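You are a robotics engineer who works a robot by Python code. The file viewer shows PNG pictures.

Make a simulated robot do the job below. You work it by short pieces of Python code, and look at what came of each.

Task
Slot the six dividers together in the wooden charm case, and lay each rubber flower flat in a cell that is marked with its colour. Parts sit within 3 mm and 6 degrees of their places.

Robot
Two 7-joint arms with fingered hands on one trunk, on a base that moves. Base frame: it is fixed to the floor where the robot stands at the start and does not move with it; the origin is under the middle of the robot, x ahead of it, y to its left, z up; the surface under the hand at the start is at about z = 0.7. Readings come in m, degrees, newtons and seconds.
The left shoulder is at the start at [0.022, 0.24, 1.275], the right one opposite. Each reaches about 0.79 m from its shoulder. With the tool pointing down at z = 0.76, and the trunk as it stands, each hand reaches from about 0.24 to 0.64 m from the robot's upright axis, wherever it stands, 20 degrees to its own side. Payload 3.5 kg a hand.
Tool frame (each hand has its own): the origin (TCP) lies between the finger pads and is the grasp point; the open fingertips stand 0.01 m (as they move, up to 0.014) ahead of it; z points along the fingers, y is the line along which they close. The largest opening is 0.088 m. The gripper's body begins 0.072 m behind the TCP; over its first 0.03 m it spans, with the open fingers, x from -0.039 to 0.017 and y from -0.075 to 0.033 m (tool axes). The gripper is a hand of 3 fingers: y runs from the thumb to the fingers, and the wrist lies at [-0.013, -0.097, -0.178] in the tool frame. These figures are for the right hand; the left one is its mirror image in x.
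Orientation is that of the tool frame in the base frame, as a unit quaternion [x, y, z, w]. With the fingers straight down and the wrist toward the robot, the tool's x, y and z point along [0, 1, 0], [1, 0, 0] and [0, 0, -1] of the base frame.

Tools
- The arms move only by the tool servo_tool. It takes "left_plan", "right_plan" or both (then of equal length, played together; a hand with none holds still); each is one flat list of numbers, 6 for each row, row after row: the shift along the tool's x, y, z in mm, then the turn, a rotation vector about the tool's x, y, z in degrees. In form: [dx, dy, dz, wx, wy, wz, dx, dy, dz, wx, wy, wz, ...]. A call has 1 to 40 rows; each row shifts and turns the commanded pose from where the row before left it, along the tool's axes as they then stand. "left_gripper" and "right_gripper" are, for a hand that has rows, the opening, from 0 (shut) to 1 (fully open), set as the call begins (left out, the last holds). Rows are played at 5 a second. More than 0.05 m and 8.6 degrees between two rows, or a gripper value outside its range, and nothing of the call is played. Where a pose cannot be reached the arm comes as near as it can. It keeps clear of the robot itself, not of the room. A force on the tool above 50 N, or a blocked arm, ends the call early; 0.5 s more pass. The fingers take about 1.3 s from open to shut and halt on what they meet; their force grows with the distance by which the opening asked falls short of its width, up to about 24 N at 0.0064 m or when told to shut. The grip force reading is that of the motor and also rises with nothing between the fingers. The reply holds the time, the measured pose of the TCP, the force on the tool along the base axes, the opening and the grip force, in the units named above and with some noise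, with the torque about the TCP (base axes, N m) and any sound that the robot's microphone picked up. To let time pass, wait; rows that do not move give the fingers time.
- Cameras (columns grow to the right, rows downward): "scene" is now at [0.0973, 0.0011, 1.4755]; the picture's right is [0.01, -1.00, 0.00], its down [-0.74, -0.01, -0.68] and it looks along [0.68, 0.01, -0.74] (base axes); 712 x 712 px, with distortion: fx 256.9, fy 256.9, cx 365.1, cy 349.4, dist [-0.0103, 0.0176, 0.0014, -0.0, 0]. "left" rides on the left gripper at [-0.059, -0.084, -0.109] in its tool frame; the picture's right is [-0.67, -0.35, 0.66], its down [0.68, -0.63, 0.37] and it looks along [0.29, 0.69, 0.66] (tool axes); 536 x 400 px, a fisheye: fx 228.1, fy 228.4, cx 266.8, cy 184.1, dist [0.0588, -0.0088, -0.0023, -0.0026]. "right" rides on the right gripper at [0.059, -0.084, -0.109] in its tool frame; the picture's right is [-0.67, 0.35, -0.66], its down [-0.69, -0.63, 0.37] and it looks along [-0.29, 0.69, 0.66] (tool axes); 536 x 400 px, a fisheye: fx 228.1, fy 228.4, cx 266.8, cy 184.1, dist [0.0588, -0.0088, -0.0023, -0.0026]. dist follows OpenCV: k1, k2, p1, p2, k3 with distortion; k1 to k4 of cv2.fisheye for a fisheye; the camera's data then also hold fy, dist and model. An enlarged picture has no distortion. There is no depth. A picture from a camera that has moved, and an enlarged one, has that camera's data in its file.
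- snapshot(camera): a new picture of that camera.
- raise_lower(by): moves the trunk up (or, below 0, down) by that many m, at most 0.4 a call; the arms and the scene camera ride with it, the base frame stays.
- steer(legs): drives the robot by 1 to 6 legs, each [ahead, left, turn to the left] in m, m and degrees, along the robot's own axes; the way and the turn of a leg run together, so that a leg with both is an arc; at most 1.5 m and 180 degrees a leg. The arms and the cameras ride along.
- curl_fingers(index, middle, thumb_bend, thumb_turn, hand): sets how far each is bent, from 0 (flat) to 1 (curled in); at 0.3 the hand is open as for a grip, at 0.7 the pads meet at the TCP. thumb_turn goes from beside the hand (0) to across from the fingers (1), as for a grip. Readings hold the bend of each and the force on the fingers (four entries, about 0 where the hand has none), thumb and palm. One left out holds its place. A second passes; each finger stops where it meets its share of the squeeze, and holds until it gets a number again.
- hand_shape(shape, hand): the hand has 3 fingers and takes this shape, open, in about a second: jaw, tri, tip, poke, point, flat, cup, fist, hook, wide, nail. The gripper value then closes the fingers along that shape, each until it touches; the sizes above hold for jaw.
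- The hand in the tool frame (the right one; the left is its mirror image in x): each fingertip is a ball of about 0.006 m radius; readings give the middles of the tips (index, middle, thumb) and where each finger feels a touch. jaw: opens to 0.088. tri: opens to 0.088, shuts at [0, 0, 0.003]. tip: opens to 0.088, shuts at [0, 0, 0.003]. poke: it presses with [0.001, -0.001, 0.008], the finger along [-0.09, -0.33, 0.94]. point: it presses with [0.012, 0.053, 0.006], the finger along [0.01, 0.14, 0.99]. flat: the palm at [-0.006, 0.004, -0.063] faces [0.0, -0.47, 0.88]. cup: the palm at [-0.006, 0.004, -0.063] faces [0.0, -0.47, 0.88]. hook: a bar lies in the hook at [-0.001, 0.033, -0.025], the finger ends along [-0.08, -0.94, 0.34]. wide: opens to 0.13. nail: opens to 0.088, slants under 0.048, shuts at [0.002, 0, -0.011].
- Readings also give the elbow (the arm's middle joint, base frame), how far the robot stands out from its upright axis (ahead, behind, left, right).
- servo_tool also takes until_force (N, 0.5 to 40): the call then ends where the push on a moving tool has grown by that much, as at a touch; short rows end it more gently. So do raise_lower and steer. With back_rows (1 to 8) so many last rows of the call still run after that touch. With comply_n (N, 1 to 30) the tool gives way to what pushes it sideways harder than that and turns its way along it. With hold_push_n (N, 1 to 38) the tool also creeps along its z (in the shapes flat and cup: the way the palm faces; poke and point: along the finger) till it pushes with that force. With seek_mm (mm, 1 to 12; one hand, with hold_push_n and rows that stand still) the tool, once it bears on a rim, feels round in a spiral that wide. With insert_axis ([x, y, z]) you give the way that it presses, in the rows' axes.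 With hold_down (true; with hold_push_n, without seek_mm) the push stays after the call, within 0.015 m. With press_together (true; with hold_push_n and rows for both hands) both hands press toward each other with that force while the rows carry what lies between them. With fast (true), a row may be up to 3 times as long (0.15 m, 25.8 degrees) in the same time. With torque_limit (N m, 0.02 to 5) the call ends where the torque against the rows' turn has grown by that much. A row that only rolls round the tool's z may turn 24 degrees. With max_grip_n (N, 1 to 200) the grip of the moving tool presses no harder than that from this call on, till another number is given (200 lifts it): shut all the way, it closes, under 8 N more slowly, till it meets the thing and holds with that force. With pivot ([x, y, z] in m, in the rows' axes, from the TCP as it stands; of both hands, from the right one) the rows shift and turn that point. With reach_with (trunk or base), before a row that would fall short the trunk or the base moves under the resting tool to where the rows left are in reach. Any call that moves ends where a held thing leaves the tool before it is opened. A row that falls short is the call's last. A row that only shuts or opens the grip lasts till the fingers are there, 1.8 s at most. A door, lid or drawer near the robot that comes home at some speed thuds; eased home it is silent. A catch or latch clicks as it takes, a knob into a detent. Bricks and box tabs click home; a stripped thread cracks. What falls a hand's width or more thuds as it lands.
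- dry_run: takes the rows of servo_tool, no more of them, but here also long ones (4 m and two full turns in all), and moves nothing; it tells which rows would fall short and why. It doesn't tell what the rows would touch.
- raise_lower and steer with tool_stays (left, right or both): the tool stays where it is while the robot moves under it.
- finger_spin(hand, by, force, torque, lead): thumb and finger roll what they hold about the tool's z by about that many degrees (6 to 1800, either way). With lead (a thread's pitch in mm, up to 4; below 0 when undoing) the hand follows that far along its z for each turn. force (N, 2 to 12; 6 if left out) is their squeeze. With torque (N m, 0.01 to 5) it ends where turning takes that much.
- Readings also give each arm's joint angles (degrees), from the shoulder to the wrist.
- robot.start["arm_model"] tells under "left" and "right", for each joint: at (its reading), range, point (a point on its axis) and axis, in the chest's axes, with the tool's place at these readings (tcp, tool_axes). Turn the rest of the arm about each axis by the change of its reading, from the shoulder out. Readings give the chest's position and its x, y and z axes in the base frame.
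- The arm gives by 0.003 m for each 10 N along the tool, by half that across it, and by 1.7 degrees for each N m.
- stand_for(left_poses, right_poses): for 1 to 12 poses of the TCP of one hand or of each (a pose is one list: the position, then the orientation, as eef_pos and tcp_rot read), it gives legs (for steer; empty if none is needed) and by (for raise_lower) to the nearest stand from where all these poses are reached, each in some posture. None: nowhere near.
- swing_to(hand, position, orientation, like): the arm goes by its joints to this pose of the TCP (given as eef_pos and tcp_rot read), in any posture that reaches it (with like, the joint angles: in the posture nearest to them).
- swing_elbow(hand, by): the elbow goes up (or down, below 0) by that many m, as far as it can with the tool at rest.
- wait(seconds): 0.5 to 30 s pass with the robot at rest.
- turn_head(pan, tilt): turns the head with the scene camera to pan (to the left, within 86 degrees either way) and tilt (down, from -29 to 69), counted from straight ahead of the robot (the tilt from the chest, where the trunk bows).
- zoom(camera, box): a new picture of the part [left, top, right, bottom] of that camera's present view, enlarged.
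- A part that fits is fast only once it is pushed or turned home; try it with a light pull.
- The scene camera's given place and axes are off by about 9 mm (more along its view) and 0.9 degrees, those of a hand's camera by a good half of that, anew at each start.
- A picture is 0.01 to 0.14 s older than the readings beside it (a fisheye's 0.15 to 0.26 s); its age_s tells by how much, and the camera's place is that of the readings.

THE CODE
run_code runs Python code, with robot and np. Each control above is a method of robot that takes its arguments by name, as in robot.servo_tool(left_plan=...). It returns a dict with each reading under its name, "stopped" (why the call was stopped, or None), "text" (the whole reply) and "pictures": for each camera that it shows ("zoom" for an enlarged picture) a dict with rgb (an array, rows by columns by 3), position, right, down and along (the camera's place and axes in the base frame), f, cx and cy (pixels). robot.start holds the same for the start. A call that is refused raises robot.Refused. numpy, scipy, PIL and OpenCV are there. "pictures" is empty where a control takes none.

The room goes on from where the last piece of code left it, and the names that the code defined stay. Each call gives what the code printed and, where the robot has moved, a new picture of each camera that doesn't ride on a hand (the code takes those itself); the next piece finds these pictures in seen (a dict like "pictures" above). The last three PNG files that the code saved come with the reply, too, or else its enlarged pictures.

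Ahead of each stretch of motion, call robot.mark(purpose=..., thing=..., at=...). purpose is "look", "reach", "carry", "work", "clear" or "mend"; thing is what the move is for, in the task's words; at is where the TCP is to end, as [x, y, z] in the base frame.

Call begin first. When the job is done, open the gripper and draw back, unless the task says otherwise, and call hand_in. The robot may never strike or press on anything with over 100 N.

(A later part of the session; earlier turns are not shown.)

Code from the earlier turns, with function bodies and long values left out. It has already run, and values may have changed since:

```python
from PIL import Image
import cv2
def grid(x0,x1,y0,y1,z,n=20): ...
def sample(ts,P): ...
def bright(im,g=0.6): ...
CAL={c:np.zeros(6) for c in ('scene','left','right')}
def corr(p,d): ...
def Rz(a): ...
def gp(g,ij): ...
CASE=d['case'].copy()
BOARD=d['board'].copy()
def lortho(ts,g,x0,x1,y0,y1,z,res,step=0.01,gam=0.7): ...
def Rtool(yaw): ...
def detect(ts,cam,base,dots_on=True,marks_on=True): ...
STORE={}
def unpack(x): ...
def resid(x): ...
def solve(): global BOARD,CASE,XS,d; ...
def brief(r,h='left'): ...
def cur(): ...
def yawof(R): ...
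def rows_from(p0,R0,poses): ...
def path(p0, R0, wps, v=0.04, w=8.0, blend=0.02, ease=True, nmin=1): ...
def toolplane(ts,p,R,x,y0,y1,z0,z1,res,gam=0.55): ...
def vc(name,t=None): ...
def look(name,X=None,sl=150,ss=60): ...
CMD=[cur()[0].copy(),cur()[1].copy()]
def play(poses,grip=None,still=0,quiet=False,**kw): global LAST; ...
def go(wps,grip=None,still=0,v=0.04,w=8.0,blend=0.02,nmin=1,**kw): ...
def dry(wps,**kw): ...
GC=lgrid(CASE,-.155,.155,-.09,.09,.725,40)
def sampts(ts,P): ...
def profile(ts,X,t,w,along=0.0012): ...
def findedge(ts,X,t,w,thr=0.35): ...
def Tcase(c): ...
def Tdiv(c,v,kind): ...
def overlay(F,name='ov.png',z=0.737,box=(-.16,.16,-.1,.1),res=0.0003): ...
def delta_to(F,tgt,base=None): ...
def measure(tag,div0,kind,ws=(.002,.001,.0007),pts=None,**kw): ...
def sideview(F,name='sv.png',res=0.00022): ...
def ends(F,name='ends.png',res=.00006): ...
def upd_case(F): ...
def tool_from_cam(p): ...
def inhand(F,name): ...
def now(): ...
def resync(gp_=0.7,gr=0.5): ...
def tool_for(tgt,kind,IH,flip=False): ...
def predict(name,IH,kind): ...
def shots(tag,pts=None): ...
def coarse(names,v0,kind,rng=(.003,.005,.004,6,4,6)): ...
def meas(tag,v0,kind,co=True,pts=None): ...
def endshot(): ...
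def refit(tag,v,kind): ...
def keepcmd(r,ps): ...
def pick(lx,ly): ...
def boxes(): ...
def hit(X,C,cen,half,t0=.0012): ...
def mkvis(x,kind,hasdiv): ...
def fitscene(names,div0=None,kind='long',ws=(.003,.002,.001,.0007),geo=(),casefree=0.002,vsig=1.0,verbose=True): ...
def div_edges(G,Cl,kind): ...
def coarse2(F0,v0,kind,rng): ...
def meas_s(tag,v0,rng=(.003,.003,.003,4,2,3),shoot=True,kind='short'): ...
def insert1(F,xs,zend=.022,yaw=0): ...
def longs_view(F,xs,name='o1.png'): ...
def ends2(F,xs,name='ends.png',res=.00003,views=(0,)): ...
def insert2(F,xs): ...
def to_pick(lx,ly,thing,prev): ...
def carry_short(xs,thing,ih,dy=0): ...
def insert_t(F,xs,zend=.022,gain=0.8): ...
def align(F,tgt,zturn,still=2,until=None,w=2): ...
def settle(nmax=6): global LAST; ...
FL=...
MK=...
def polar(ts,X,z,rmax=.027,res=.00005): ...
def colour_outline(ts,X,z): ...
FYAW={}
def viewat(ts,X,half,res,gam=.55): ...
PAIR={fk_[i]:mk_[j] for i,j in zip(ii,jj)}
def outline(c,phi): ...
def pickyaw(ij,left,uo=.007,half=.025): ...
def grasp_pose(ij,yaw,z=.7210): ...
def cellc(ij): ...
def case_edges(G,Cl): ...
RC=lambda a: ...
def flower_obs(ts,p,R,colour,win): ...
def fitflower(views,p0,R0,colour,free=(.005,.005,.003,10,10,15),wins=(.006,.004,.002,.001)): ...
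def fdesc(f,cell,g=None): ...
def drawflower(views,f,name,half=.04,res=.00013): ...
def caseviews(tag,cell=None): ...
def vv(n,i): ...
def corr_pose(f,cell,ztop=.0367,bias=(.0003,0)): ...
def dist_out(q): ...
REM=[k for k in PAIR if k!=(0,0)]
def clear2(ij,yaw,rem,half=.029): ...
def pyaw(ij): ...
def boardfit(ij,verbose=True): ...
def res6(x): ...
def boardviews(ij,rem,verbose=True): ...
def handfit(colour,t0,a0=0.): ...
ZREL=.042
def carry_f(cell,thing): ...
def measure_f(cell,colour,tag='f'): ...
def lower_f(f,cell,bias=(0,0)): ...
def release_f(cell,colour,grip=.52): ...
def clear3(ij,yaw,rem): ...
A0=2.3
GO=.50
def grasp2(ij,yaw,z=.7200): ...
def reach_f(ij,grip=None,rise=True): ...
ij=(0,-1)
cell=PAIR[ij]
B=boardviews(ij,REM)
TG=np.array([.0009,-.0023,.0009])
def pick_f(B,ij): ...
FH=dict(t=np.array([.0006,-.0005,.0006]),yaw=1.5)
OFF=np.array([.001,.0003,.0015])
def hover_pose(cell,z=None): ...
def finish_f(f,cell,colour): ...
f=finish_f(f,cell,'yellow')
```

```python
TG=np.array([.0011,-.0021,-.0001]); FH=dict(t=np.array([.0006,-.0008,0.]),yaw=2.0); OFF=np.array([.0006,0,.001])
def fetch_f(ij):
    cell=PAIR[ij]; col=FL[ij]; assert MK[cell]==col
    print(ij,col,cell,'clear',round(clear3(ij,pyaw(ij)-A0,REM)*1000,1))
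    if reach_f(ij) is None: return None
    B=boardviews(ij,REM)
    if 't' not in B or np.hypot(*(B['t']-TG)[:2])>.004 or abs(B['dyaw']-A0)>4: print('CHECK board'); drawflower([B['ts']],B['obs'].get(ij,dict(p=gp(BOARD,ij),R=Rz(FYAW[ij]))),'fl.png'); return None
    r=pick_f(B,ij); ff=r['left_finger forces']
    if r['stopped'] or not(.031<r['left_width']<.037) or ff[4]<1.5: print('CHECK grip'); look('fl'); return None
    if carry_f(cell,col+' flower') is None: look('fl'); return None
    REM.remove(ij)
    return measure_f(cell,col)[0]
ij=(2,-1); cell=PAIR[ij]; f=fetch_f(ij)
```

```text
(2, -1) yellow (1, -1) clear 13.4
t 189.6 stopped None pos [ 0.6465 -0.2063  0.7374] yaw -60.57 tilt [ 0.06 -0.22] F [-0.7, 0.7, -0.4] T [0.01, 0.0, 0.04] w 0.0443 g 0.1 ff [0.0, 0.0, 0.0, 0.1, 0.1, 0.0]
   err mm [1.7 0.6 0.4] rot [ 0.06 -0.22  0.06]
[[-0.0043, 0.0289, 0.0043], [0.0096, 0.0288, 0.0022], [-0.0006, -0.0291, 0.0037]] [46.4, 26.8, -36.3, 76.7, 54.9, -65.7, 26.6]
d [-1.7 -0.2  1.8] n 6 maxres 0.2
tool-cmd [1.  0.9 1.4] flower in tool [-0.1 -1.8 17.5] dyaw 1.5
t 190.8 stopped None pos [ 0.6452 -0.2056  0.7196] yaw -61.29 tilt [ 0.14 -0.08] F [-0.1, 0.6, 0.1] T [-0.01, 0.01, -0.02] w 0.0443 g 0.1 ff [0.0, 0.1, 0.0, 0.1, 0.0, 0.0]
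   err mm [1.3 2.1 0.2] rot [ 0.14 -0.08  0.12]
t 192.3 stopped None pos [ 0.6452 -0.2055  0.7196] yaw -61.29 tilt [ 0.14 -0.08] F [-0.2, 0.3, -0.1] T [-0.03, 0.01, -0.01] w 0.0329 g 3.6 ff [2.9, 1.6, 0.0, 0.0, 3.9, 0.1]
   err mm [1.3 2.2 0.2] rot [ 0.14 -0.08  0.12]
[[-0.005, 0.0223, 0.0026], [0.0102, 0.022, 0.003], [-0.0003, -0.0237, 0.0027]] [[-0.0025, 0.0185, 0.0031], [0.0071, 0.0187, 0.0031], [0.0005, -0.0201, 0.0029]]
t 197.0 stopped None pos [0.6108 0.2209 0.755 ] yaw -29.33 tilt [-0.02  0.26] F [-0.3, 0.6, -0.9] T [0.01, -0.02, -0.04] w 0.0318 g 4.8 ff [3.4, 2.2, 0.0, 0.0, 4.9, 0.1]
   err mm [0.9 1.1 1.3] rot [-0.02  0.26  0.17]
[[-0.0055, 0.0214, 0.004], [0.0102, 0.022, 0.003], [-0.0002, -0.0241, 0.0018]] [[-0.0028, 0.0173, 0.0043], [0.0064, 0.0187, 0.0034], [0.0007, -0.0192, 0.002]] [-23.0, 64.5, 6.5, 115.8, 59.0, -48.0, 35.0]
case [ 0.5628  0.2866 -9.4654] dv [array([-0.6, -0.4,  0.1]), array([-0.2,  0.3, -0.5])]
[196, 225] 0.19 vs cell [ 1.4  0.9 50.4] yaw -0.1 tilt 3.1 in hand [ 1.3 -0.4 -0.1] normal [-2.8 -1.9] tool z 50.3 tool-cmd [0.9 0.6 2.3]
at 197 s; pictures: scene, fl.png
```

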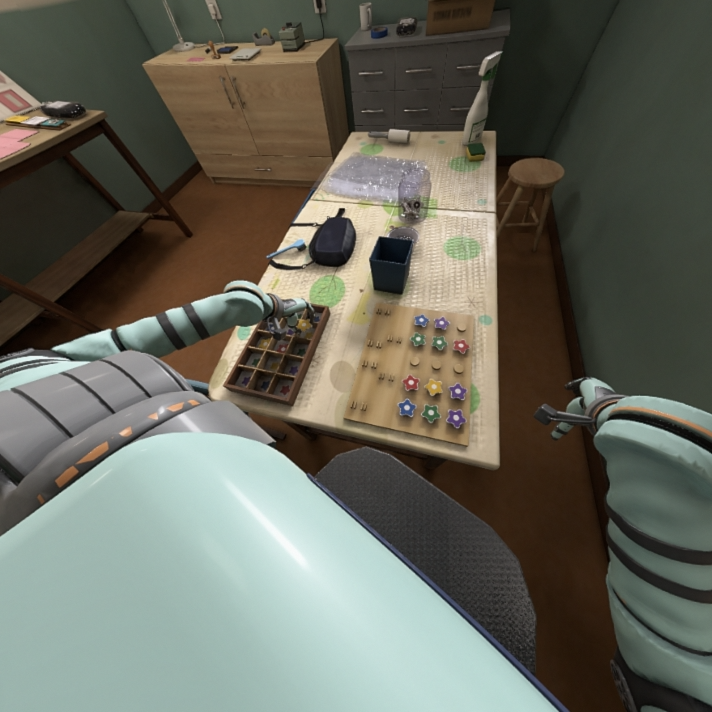

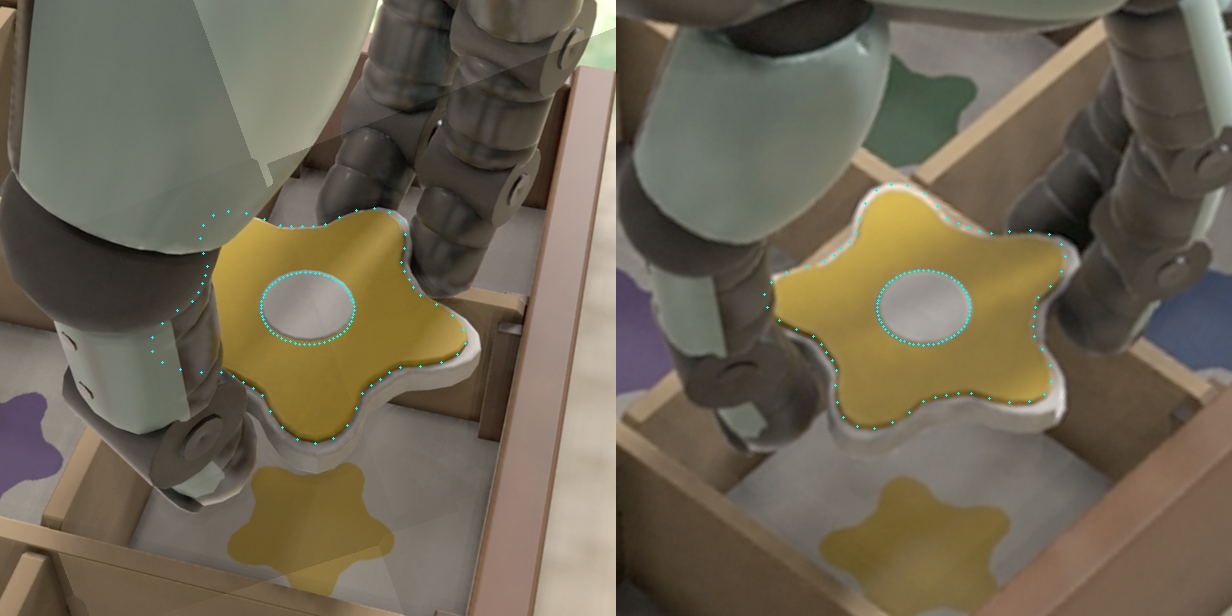

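```python
BIAS=[-.0002,.0004]
def finish_f(f,cell,colour):
    r=lower_f(f,cell,BIAS)
    f,F0=measure_f(cell,colour); l,yw,tl=fdesc(f,cell)
    if r['stopped'] or np.hypot(*(l[:2]-BIAS))>.0015 or abs(yw)>2.5 or tl>7: print('NOT RELEASED'); return f
    release_f(cell,colour,GO+.01); return f
f=finish_f(f,cell,'yellow')
```

```text
t 198.0 stopped None pos [0.6089 0.2207 0.7463] yaw -29.33 tilt [0.14 0.21] F [0.2, 0.2, 0.5] T [0.03, 0.03, 0.0] w 0.0319 g 5.0 ff [3.5, 2.4, 0.1, 0.0, 4.9, 0.0]
   err mm [0.6 1.1 1. ] rot [0.14 0.21 0.11]
case [ 0.5636  0.2865 -9.485 ] dv [array([-0.5, -0.6, -0.9]), array([-0.2, -0.2, -0. ])]
[193, 216] 0.18 vs cell [-0.7  0.2 42.4] yaw 1.0 tilt 1.2 in hand [ 0.9 -0.6  0.2] normal [-0.5 -1.3] tool z 42.6 tool-cmd [1.4 0.6 2.9]
t 199.4 stopped None pos [0.6089 0.2207 0.7463] yaw -29.33 tilt [0.14 0.21] F [-0.4, 0.1, 0.1] T [-0.04, 0.02, 0.02] w 0.0451 g 0.0 ff [0.0, 0.0, 0.1, 0.0, 0.0, 0.0]
   err mm [0.6 1.1 1. ] rot [0.14 0.21 0.11]
case [ 0.5636  0.2866 -9.476 ] dv [array([-0.3, -0.2, -0.2]), array([-0.1, -0. , -0.2])]
LIES [198, 205] 0.15 vs cell [-0.1 -0.3  5.7] yaw 0.9 tilt 1.1
at 199 s; pictures: scene, fl.png
```

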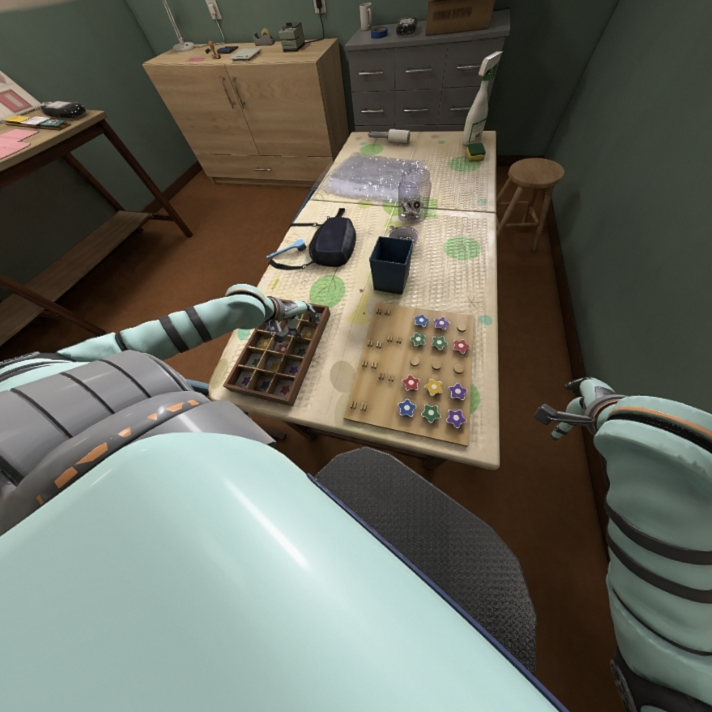

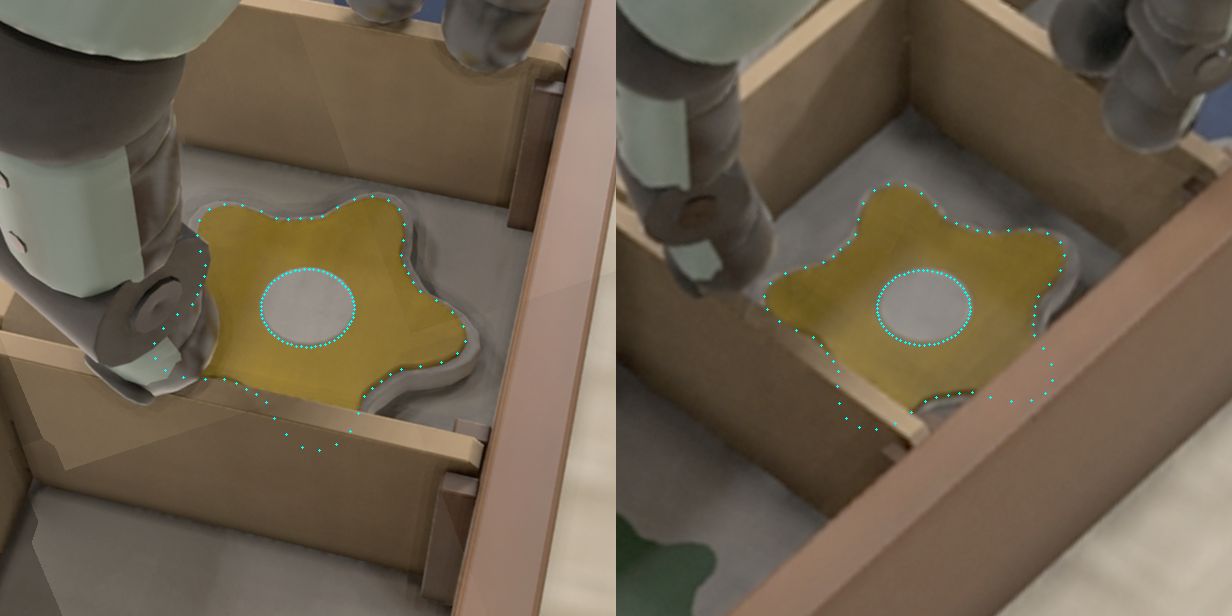

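```python
BIAS=[-.0004,.0006]; FH['t']=np.array([.0009,-.0005,0.]); OFF=np.array([.0008,.0003,.0015])
def cycle(ij):
    cell=PAIR[ij]; f=fetch_f(ij)
    if f is None: return None
    l,yw,tl=fdesc(f,cell)
    if np.hypot(*l[:2])>.006 or abs(yw)>7 or tl>7 or f['mad']>.3 or min(f['n'])<80: print('CHECK hover'); return f
    return finish_f(f,cell,FL[ij])
ij=(2,0); f=cycle(ij)
```

```text
(2, 0) purple (1, 0) clear 10.8
t 202.8 stopped None pos [ 0.6555 -0.1504  0.7372] yaw -17.41 tilt [ 0.3  -0.21] F [-0.6, -1.0, 0.4] T [-0.03, 0.03, 0.03] w 0.0454 g 0.1 ff [0.0, 0.1, 0.0, 0.0, 0.0, 0.0]
   err mm [1.  1.5 0.2] rot [ 0.3  -0.21  0.37]
[[-0.0058, 0.0285, 0.0044], [0.0083, 0.0289, 0.0026], [0.0002, -0.0293, 0.0029]] [38.3, 22.2, -30.2, 87.4, 31.8, -91.5, 79.1]
d [-1.2  1.9  1.8] n 5 maxres 0.5
tool-cmd [0.2 0.8 2.3] flower in tool [ 0.5 -2.2 18.4] dyaw 2.5
t 204.2 stopped None pos [ 0.6553 -0.1524  0.7193] yaw -17.41 tilt [ 0.3  -0.21] F [0.5, 0.5, 0.3] T [0.04, -0.01, 0.0] w 0.0454 g 0.0 ff [0.1, 0.1, 0.0, 0.0, 0.0, 0.1]
   err mm [1.1 0.  0.8] rot [ 0.3  -0.21  0.19]
t 205.5 stopped None pos [ 0.6552 -0.1523  0.7193] yaw -17.41 tilt [ 0.3  -0.21] F [0.7, -0.4, -0.1] T [-0.01, 0.01, 0.03] w 0.0337 g 2.5 ff [2.2, 1.8, 0.0, 0.0, 4.1, 0.1]
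   err mm [1.  0.1 0.8] rot [ 0.3  -0.21  0.19]
[[-0.0053, 0.0206, 0.0028], [0.0093, 0.024, 0.0029], [-0.0001, -0.0237, 0.0016]] [[-0.0031, 0.0174, 0.0032], [0.0065, 0.0186, 0.003], [0.0004, -0.0196, 0.0023]]
t 209.6 stopped None pos [0.6194 0.2767 0.7531] yaw -29.23 tilt [0.14 0.21] F [0.7, -0.6, -0.4] T [-0.01, -0.01, -0.01] w 0.0337 g 3.8 ff [2.4, 1.8, 0.1, 0.0, 3.6, 0.0]
   err mm [ 0.4  0.8 -0.1] rot [0.14 0.21 0.24]
[[-0.0053, 0.0206, 0.0028], [0.0098, 0.0226, 0.0031], [-0.0011, -0.0244, 0.0021]] [[-0.0026, 0.0173, 0.0033], [0.0057, 0.019, 0.0032], [-0.001, -0.0206, 0.0018]] [-30.1, 69.3, 10.1, 108.6, 69.2, -36.8, 20.9]
case [ 0.5638  0.2866 -9.476 ] dv [array([-1. , -0.6, -1.2]), array([-0. , -0.1, -0. ])]
[195, 215] 0.23 vs cell [-0.2  0.6 49.5] yaw 1.5 tilt 1.3 in hand [ 1.7 -1.2 -0.1] normal [-1.2 -1. ] tool z 49.4 tool-cmd [ 1.2 -0.1  1.9]
t 210.6 stopped None pos [0.6183 0.2771 0.7463] yaw -30.51 tilt [0.14 0.21] F [0.1, 0.0, -0.4] T [0.0, 0.01, 0.0] w 0.0337 g 3.5 ff [2.4, 2.0, 0.0, 0.0, 3.6, 0.1]
   err mm [-0.4  1.2  0.6] rot [0.14 0.21 0.45]
case [ 0.5642  0.2859 -9.5355] dv [array([-0.8, -0.1, -1.1]), array([ 0.3, -0.2,  0.1])]
[69, 215] 0.13 vs cell [ 1.4  2.2 39.4] yaw 0.5 tilt 0.6 in hand [4.6 2.1 2.2] normal [-0.1  0.5] tool z 41.6 tool-cmd [-0.7 -0.4  1.5]
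NOT RELEASED
at 211 s; pictures: scene, fl.png
```

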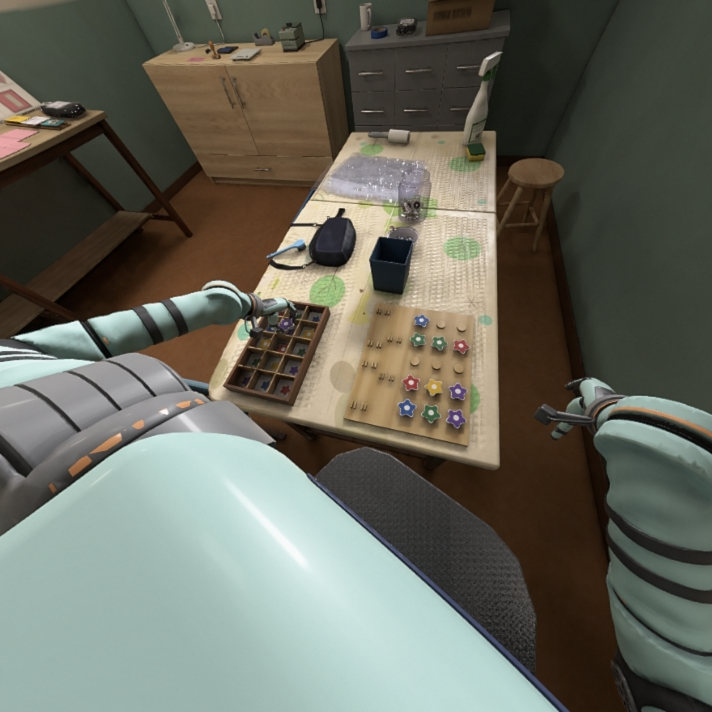

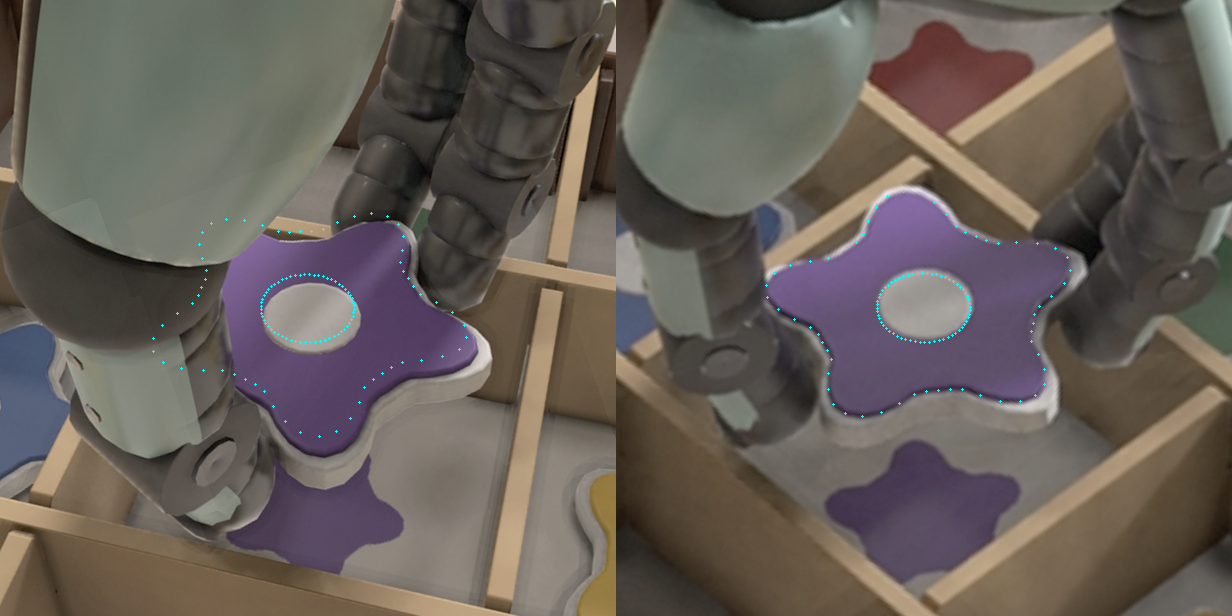

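```python
FH['t']=np.array([.0014,-.001,0.])
f,F0=measure_f(cell,'purple')
```

```text
case [ 0.5652  0.2859 -9.505 ] dv [array([-1.3, -0.3, -0.4]), array([ 0.2,  0.5, -0.7])]
[192, 222] 0.16 vs cell [-3.2 57.5 42.1] yaw 0.5 tilt 0.2 in hand [ 1.4 -1.6 -0.5] normal [-0.1  0.1] tool z 41.6 tool-cmd [ 0.3 -0.4  1.5]
at 211 s; pictures: fl.png
```

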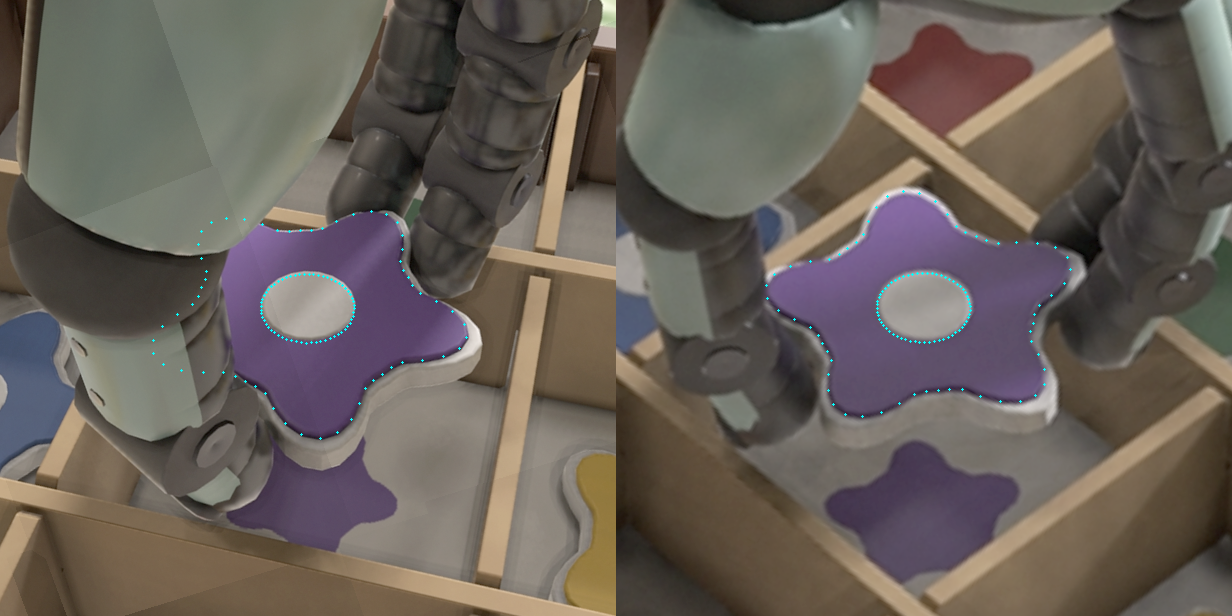

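```python
cell=(1,0)
for n in('lf','sf'):
    cam,base,ts=STORE[n]; print(n,[(k,ij_) for k,ij_,X,u in detect(ts,cam,base,dots_on=False)])
print(F0['info'])
```

```text
lf [('mark', (0, -1))]
sf [('mark', (-1, -1))]
[('lf', 0, 0, 12, np.float64(-0.31), np.float64(0.21)), ('lf', 0, 1, 3, np.float64(-0.04), np.float64(0.04)), ('lf', 0, 2, 6, np.float64(0.25), np.float64(0.23)), ('lf', 0, 3, 24, np.float64(-0.01), np.float64(0.04)), ('lf', 0, 4, 33, np.float64(-0.09), np.float64(0.01)), ('lf', 0, 5, 30, np.float64(-0.03), np.float64(0.04)), ('lf', 0, 9, 24, np.float64(-0.13), np.float64(0.01)), ('lf', 0, 10, 37, np.float64(0.02), np.float64(0.08)), ('lf', 0, 11, 36, np.float64(0.09), np.float64(0.02)), ('lf', 0, 12, 26, np.float64(0.19), np.float64(0.03)), ('lf', 0, 13, 27, np.float64(0.14), np.float64(0.05)), ('lf', 0, 14, 43, np.float64(-0.06), np.float64(0.02)), ('lf', 0, 15, 42, np.float64(-0.07), np.float64(0.02)), ('lf', 0, 16, 3, np.float64(-0.16), np.float64(0.08)), ('lf', 0, 17, 21, np.float64(0.15), np.float64(0.14)), ('lf', 0, 18, 7, np.float64(-0.19), np.float64(0.23)), ('lf', 0, 19, 30, np.float64(-0.23), np.float64(0.05)), ('lf', 0, 20, 7, np.float64(-0.01), np.float64(0.38)), ('lf', 0, 21, 30, np.float64(0.11), np.float64(0.01)), ('lf', 0, 22, 2, np.float64(-0.56), np.float64(0.01)), ('lf', 0, 23, 9, np.float64(0.18), np.float64(0.03)), ('sf', 0, 0, 3, np.float64(0.13), np.float64(0.15)), ('sf', 0, 1, 2, np.float64(-0.08), np.float64(0.27)), ('sf', 0, 2, 5, np.float64(0.08), np.float64(0.26)), ('sf', 0, 3, 23, np.float64(-0.13), np.float64(0.02)), ('sf', 0, 4, 33, np.float64(0.06), np.float64(0.08)), ('sf', 0, 5, 33, np.float64(-0.17), np.float64(0.02)), ('sf', 0, 10, 43, np.float64(-0.08), np.float64(0.05)), ('sf', 0, 11, 42, np.float64(0.06), np.float64(0.03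)), ('sf', 0, 12, 42, np.float64(0.1), np.float64(0.06)), ('sf', 0, 13, 43, np.float64(0.15), np.float64(0.06)), ('sf', 0, 14, 44, np.float64(-0.15), np.float64(0.05)), ('sf', 0, 15, 44, np.float64(-0.04), np.float64(0.03)), ('sf', 0, 16, 6, np.float64(-0.34), np.float64(0.25)), ('sf', 0, 17, 23, np.float64(0.14), np.float64(0.07)), ('sf', 0, 18, 5, np.float64(-0.22), np.float64(0.21)), ('sf', 0, 19, 27, np.float64(-0.27), np.float64(0.06)), ('sf', 0, 20, 4, np.float64(-0.36), np.float64(0.12)), ('sf', 0, 21, 30, np.float64(0.03), np.float64(0.02)), ('sf', 0, 22, 6, np.float64(0.25), np.float64(0.26)), ('sf', 0, 23, 27, np.float64(0.15), np.float64(0.13))]
at 211 s; pictures: none, as the robot has not moved
```

```python
CASE0=np.array([.5635,.2863,-9.48])
def caseviews(tag,cell=None):
    CASE[0],CASE[1],CASE[3]=CASE0
    pts=GC
    if cell is not None: pts=np.vstack([pts,cellc(cell)+grid(-.03,.03,-.03,.03,.045,6)])
    shots(tag,pts); F0=fitscene(['l'+tag,'s'+tag],None,'short',ws=(.002,.0012,.0008,.0006),verbose=False,casefree=.001)
    bad=[(n,k,c,float(m)) for n,ob,k,c,m,s in F0['info'] if c>=12 and abs(m)>.4]
    print('case',F0['case'],'dv',[np.round(v[:3]*1000,1) for v in F0['dv']],'bad',bad); upd_case(F0)
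    cam,base,ts=STORE['l'+tag]; F0['tool']=tool_from_cam(corr(base,F0['dv'][0])); return F0
import time; t0=time.time()
f,F0=measure_f(cell,'purple'); print(time.time()-t0)
print([(n,k,c,float(m)) for n,ob,k,c,m,s in F0['info']])
ims=[]
for ts in F0['views']:
    c=np.array(cell)*.057
    for z in (.0298,0.):
        im=lortho(ts,CASE,c[0]-.09,c[0]+.09,c[1]-.09,c[1]+.09,CASE[2]+z,.0003); im=np.ascontiguousarray(bright(im,.7))
        for u in (-.057*1.5,-.0285,.0285,.057*1.5):
            for s in ((-.0015,.0015) if z else ()):
                k=int(round((.09+u+s)/.0003)); im[k,::6]=(0,255,255); im[::6,k]=(0,255,255)
        if not z:
            for a in(-1,0,1):
                for b_ in(-1,0,1): cv2.circle(im,(300+190*a,300+190*b_),3,(0,255,255),-1)
        ims.append(im)
Image.fromarray(np.vstack([np.hstack(ims[:2]),np.hstack(ims[2:])])).save('ov.png')
```

```text
case [ 0.5639  0.2859 -9.5301] dv [array([-0.6, -0. , -1.3]), array([ 0.3, -0.2,  0.5])] bad []
[63, 218] 0.14 vs cell [ 1.5  2.2 39.3] yaw 0.4 tilt 0.7 in hand [4.7 2.1 2.2] normal [-0.1  0.5] tool z 41.5 tool-cmd [-1.  -0.4  1.5]
48.40529012680054
[('lf', 0, 13, -0.19), ('lf', 1, 3, -0.03), ('lf', 2, 8, 0.31), ('lf', 3, 27, -0.04), ('lf', 4, 39, -0.08), ('lf', 5, 38, -0.04), ('lf', 9, 27, -0.14), ('lf', 10, 40, -0.01), ('lf', 11, 40, 0.07), ('lf', 12, 26, 0.18), ('lf', 13, 26, 0.13), ('lf', 14, 42, -0.06), ('lf', 15, 42, -0.07), ('lf', 16, 3, 0.05), ('lf', 17, 19, 0.21), ('lf', 18, 8, -0.32), ('lf', 19, 30, -0.19), ('lf', 20, 8, -0.07), ('lf', 21, 30, 0.13), ('lf', 22, 1, -0.36), ('lf', 23, 9, 0.21), ('sf', 0, 13, -0.06), ('sf', 1, 25, 0.3), ('sf', 2, 24, -0.09), ('sf', 3, 29, -0.11), ('sf', 4, 35, 0.13), ('sf', 5, 37, -0.14), ('sf', 7, 30, -0.23), ('sf', 8, 31, -0.01), ('sf', 10, 53, -0.08), ('sf', 11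, 53, 0.08), ('sf', 12, 42, 0.09), ('sf', 13, 43, 0.18), ('sf', 14, 48, -0.13), ('sf', 15, 48, -0.01), ('sf', 16, 22, 0.22), ('sf', 17, 22, 0.1), ('sf', 18, 26, -0.2), ('sf', 19, 28, -0.3), ('sf', 20, 30, 0.08), ('sf', 21, 30, -0.02), ('sf', 22, 30, 0.19), ('sf', 23, 30, 0.14)]
at 211 s; pictures: fl.png, ov.png
```

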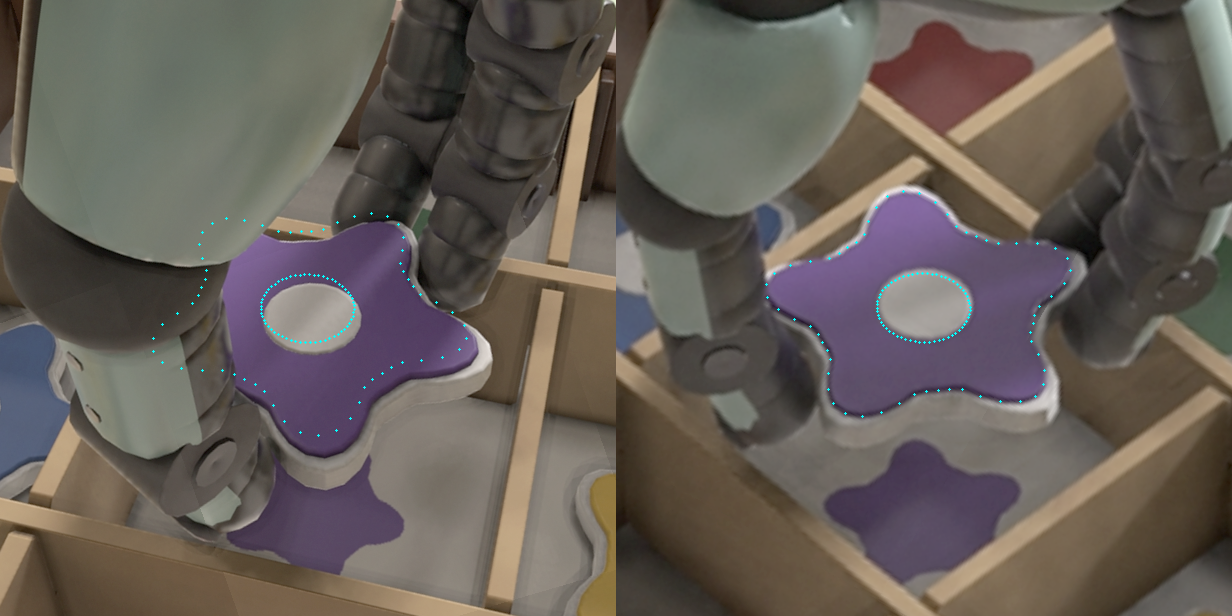

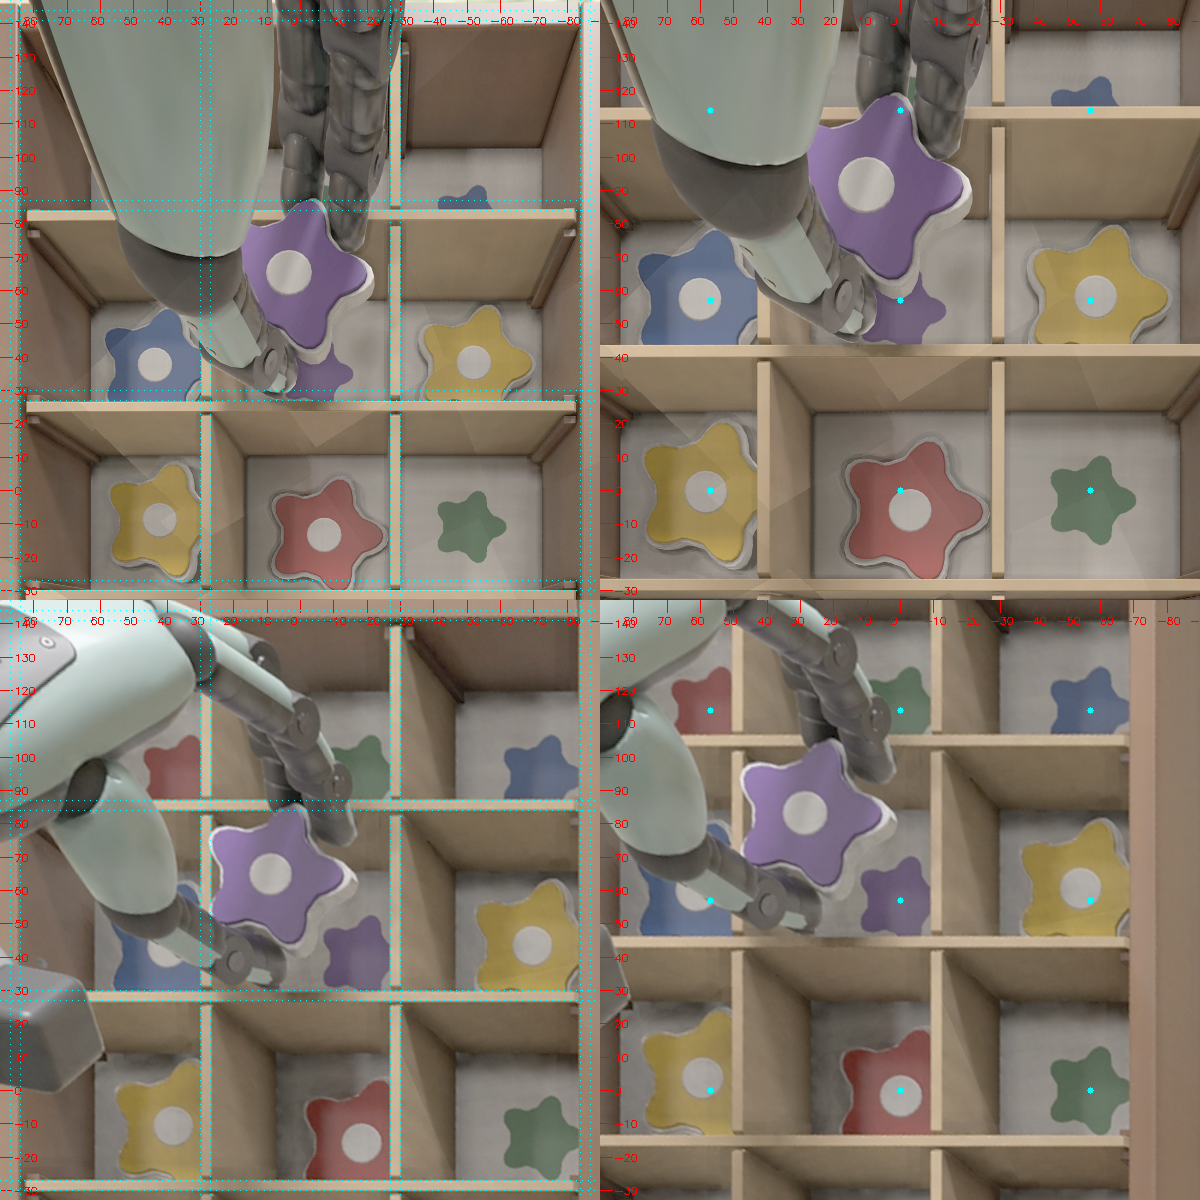

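```python
def prealign(name,cell):
    cam,base,ts=STORE[name]; tc=[corr(t,CAL[cam]) for t in ts]; c=np.array(cell)*.057; s=np.arange(-.009,.00901,.00015); out=[]
    Rc=Rz(CASE[3]); O=np.array([CASE[0],CASE[1],CASE[2]+.0298])
    for ax,lines,lim in((0,(-.0855,-.0285,.0285,.0855),.075),(1,(-.0285,.0285),.13)):
        prof=[]
        for u in lines:
            if abs(u-c[ax])>.09: continue
            for v in np.arange(-lim,lim,.004):
                if abs(v-c[1-ax])>.09 or abs((v-.0285+.0285)%.057-.0285)<.008: continue
                L=np.zeros((len(s),3)); L[:,ax]=u+s; L[:,1-ax]=v; prof.append(L)
        im=sample(tc,np.array(prof)@Rc.T+O).astype(float); g=np.log(im[...,0]+8); ok=im.sum(2).min(1)>30; g=g[ok]
        sc=[]; ds=np.arange(-.004,.00401,.00015)
        for d in ds:
            m=g[:,np.abs(s-d)<.0012].mean(1); a=g[:,(s-d>.0018)&(s-d<.003)].mean(1); b=g[:,(s-d<-.0018)&(s-d>-.003)].mean(1)
            sc.append(np.clip(np.minimum(m-a,m-b),-.1,.4).mean())
        out.append(ds[np.argmax(sc)])
    d=-Rc@np.array([out[0],out[1],0])
    STORE[name]=(cam,dict(base,position=base['position']+d),[dict(t,position=t['position']+d) for t in ts]); return np.round(np.array(out)*1000,1)
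def caseviews(tag,cell=None):
    CASE[0],CASE[1],CASE[3]=CASE0
    pts=GC
    if cell is not None: pts=np.vstack([pts,cellc(cell)+grid(-.03,.03,-.03,.03,.045,6)])
    shots(tag,pts); pa=[prealign(n+tag,(0,0) if cell is None else cell) for n in 'ls']
    F0=fitscene(['l'+tag,'s'+tag],None,'short',ws=(.0012,.0008,.0006),verbose=False,casefree=.0001)
    bad=[(n,k,c,float(m)) for n,ob,k,c,m,s in F0['info'] if c>=12 and abs(m)>.4]
    print('pre',pa,'case',F0['case'],'dv',[np.round(v[:3]*1000,1) for v in F0['dv']],'bad',bad); upd_case(F0)
    cam,base,ts=STORE['l'+tag]; F0['tool']=tool_from_cam(corr(base,F0['dv'][0])); return F0
f,F0=measure_f(cell,'purple')
def overlay(F0,cell,name='ov.png'):
    ims=[]
    for ts in F0['views']:
        c=np.array(cell)*.057
        im=lortho(ts,CASE,c[0]-.09,c[0]+.09,c[1]-.09,c[1]+.09,CASE[2]+.0298,.0003); im=np.ascontiguousarray(bright(im,.7))
        for u in (-.057*1.5,-.0285,.0285,.057*1.5):
            for s in (-.0015,.0015):
                k=int(round((.09+u+s)/.0003)); im[k,::6]=(0,255,255); im[::6,k]=(0,255,255)
        ims.append(im)
    Image.fromarray(np.hstack(ims)).save(name)
overlay(F0,cell)
```

```text
pre [array([-2.1, -0.9]), array([-1.2,  0.3])] case [ 0.5635  0.2863 -9.4804] dv [array([-0.5, -0.7, -1. ]), array([-0.1,  0.4, -0. ])] bad []
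[191, 227] 0.13 vs cell [-0.2  0.5 42.1] yaw 0.4 tilt 0.4 in hand [ 1.5 -1.5 -0.6] normal [0.1 0.3] tool z 41.5 tool-cmd [ 1.5 -0.5  1.5]
at 211 s; pictures: fl.png, ov.png
```

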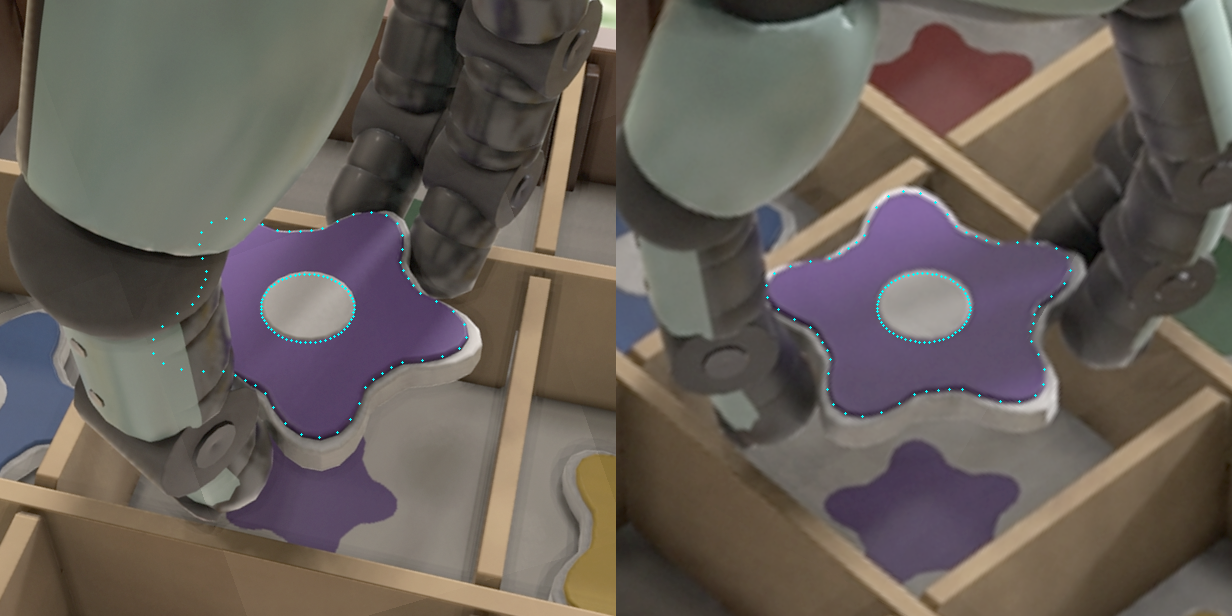

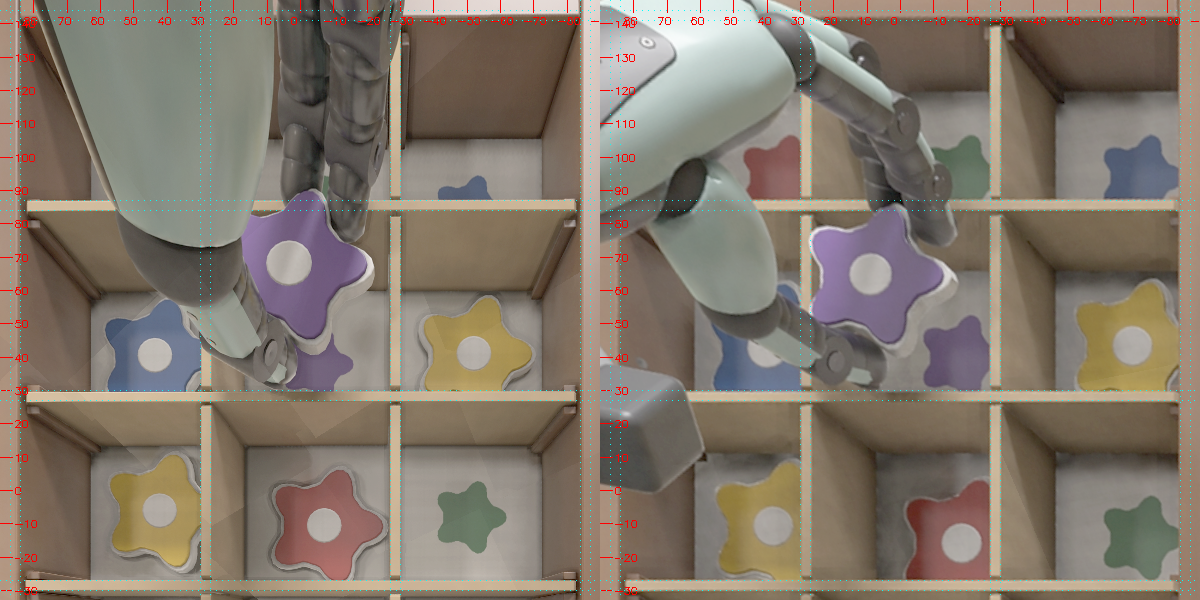

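```python
fl,F0=release_f(cell,'purple',GO+.01)
```

```text
t 212.0 stopped None pos [0.6185 0.277  0.7464] yaw -30.51 tilt [0.14 0.21] F [1.0, -0.7, 0.1] T [0.03, 0.01, -0.02] w 0.0432 g 0.1 ff [0.1, 0.0, 0.0, 0.0, 0.0, 0.0]
   err mm [-0.2  1.1  0.7] rot [0.14 0.21 0.45]
pre [array([-2.1, -1.2]), array([-1.2,  0.3])] case [ 0.5635  0.2863 -9.4798] dv [array([-0.4, -0.8, -1. ]), array([-0.2,  0.4, -0. ])] bad []
LIES [193, 199] 0.13 vs cell [0.7 0.1 5.4] yaw -1.1 tilt 0.7
at 212 s; pictures: scene, fl.png
```

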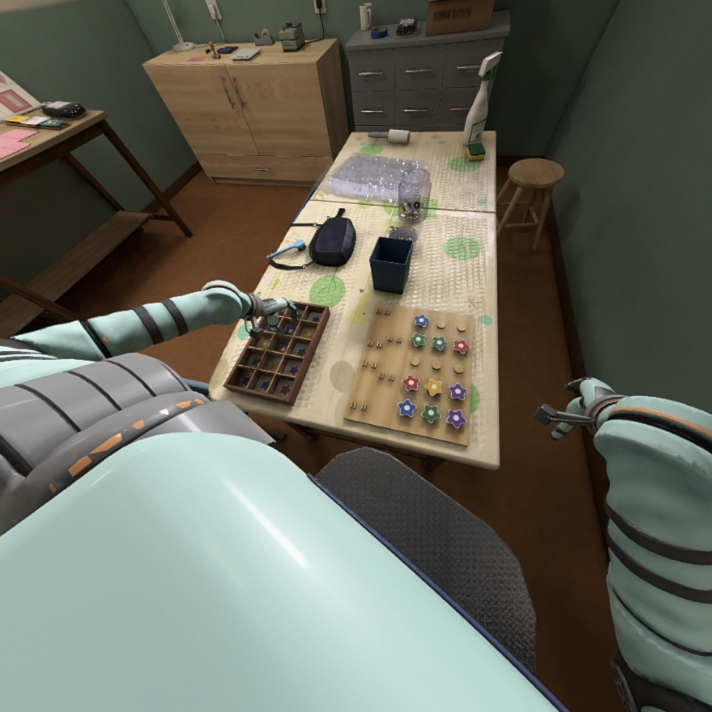

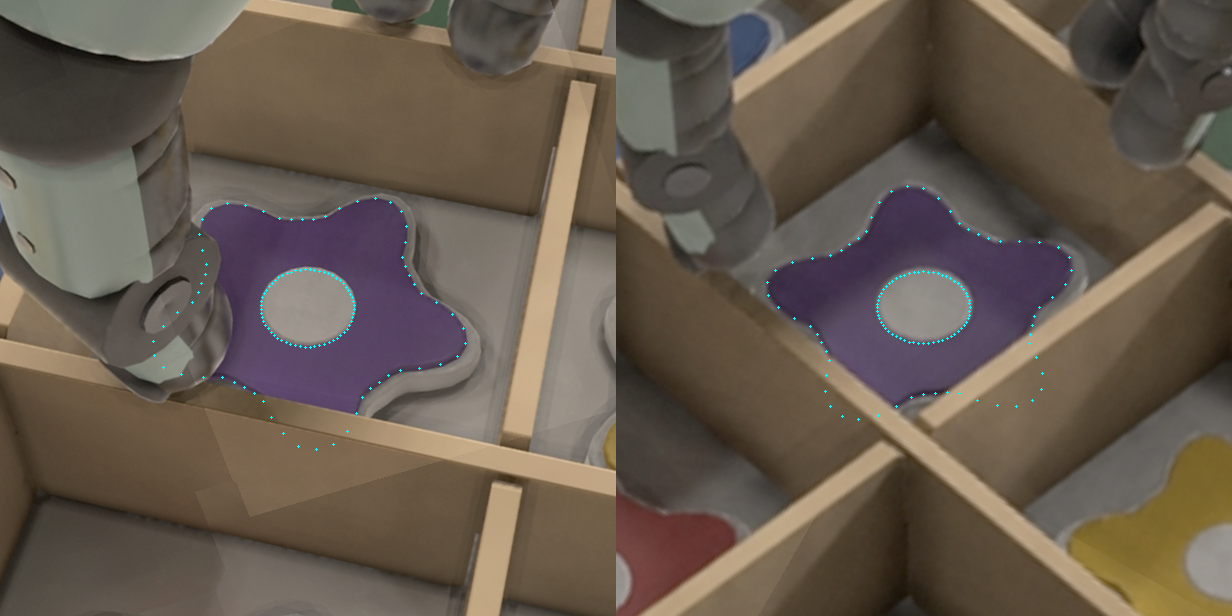

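```python
BIAS=[-.0006,.0005]; FH=dict(t=np.array([.0012,-.0007,0.]),yaw=2.6); ZREL=.0422
print([(k,round(clear3(k,pyaw(k)-A0,REM)*1000,1)) for k in REM])
ij=(2,1); cell=PAIR[ij]; f=cycle(ij)
```

```text
[((2, 1), np.float64(9.9)), ((1, 1), np.float64(2.4)), ((1, 0), np.float64(15.0)), ((1, -1), np.float64(25.0)), ((-1, 1), np.float64(3.0)), ((-1, 0), np.float64(4.0)), ((-1, -1), np.float64(9.8)), ((-2, 1), np.float64(5.4)), ((-2, 0), np.float64(7.6)), ((-2, -1), np.float64(7.2))]
(2, 1) blue (2, -1) clear 9.9
t 215.3 stopped None pos [ 0.6631 -0.0969  0.7376] yaw -14.79 tilt [-0.14  0.18] F [-0.1, -0.4, -0.5] T [-0.03, 0.03, 0.02] w 0.0437 g 0.0 ff [0.1, 0.0, 0.0, 0.0, 0.1, 0.0]
   err mm [0.5 0.6 0.6] rot [-0.14  0.18 -0.01]
[[-0.0041, 0.0273, 0.0039], [0.0085, 0.0283, 0.004], [-0.0002, -0.0292, 0.0015]] [33.1, 28.7, -27.6, 94.5, 35.1, -92.7, 80.4]
d [-1.1  0.7  1.7] n 4 maxres 0.2
tool-cmd [0.  0.2 2.6] flower in tool [ 1.  -2.1 18.7] dyaw 2.1
t 216.7 stopped None pos [ 0.6645 -0.0967  0.7189] yaw -14.79 tilt [-0.14  0.18] F [0.6, -0.6, 0.2] T [-0.01, 0.01, 0.0] w 0.0437 g 0.2 ff [0.0, 0.0, 0.0, 0.0, 0.0, 0.0]
   err mm [1.9 0.9 0.7] rot [-0.14  0.18  0.15]
t 218.2 stopped None pos [ 0.6645 -0.0968  0.719 ] yaw -14.79 tilt [-0.14  0.18] F [-0.3, -0.1, 0.6] T [0.0, 0.02, 0.0] w 0.034 g 3.4 ff [2.4, 1.4, 0.0, 0.0, 3.7, 0.0]
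   err mm [1.9 0.8 0.8] rot [-0.14  0.18  0.15]
[[-0.0046, 0.0205, 0.0031], [0.01, 0.0215, 0.0026], [0.0, -0.0251, 0.0017]] [[-0.0031, 0.0178, 0.0033], [0.0069, 0.0181, 0.0031], [-0.0002, -0.0206, 0.0023]]
t 221.5 stopped None pos [0.6655 0.2108 0.7534] yaw -29.74 tilt [ 0.21 -0.14] F [0.0, -0.1, -0.3] T [0.0, -0.03, 0.0] w 0.0324 g 5.2 ff [3.5, 2.4, 0.1, 0.1, 4.9, 0.0]
   err mm [-0.3  1.2  0. ] rot [ 0.21 -0.14  0.34]
[[-0.0046, 0.0205, 0.0031], [0.0087, 0.0228, 0.0029], [0.0002, -0.0242, 0.0022]] [[-0.004, 0.0174, 0.0031], [0.0068, 0.0183, 0.0033], [0.0011, -0.0198, 0.0015]] [-10.4, 67.7, -0.8, 105.5, 64.7, -47.2, 30.9]
pre [array([-1.3,  0.6]), array([-1.5,  0.6])] case [ 0.5635  0.2863 -9.472 ] dv [array([-0. , -0.5, -0.4]), array([-0.5,  0.4, -0.1])] bad []
[201, 222] 0.15 vs cell [-0.4 -1.  49.2] yaw 1.6 tilt 0.8 in hand [ 0.3 -1.7 -0.6] normal [-0.5  0.1] tool z 48.5 tool-cmd [ 1.6 -0.3  0.8]
t 222.5 stopped None pos [0.6655 0.2118 0.7496] yaw -31.59 tilt [0.1  0.06] F [0.7, -0.1, -0.3] T [0.01, -0.01, -0.02] w 0.0324 g 5.4 ff [3.4, 2.5, 0.0, 0.1, 5.0, 0.0]
   err mm [-0.3  0.7  1.7] rot [0.1  0.06 0.08]
pre [array([-1. , -0.3]), array([-1.3,  0.6])] case [ 0.5635  0.2863 -9.4742] dv [array([ 0.1, -1.1, -1.1]), array([-0.6,  0.3, -0. ])] bad [('lf', 4, 12, 0.43)]
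[201, 223] 0.17 vs cell [ 0.1  0.9 43.6] yaw -0.2 tilt 0.8 in hand [ 0.6 -1.2 -0.1] normal [-0.7 -0.1] tool z 43.5 tool-cmd [ 1.8 -0.   1.2]
t 223.7 stopped None pos [0.6654 0.2118 0.7496] yaw -31.59 tilt [0.1  0.06] F [0.7, 0.0, 0.4] T [0.02, 0.04, 0.01] w 0.0433 g 0.0 ff [0.1, 0.0, 0.1, 0.0, 0.0, 0.0]
   err mm [-0.4  0.7  1.7] rot [0.1  0.06 0.08]
pre [array([-1. , -0.4]), array([-1.3,  0.3])] case [ 0.5635  0.2863 -9.4749] dv [array([ 0.1, -1.4, -1.1]), array([-0.4,  0.4, -0.2])] bad []
LIES [194, 190] 0.19 vs cell [0.2 0.9 4.9] yaw -1.1 tilt 1.0
at 224 s; pictures: scene, fl.png
```

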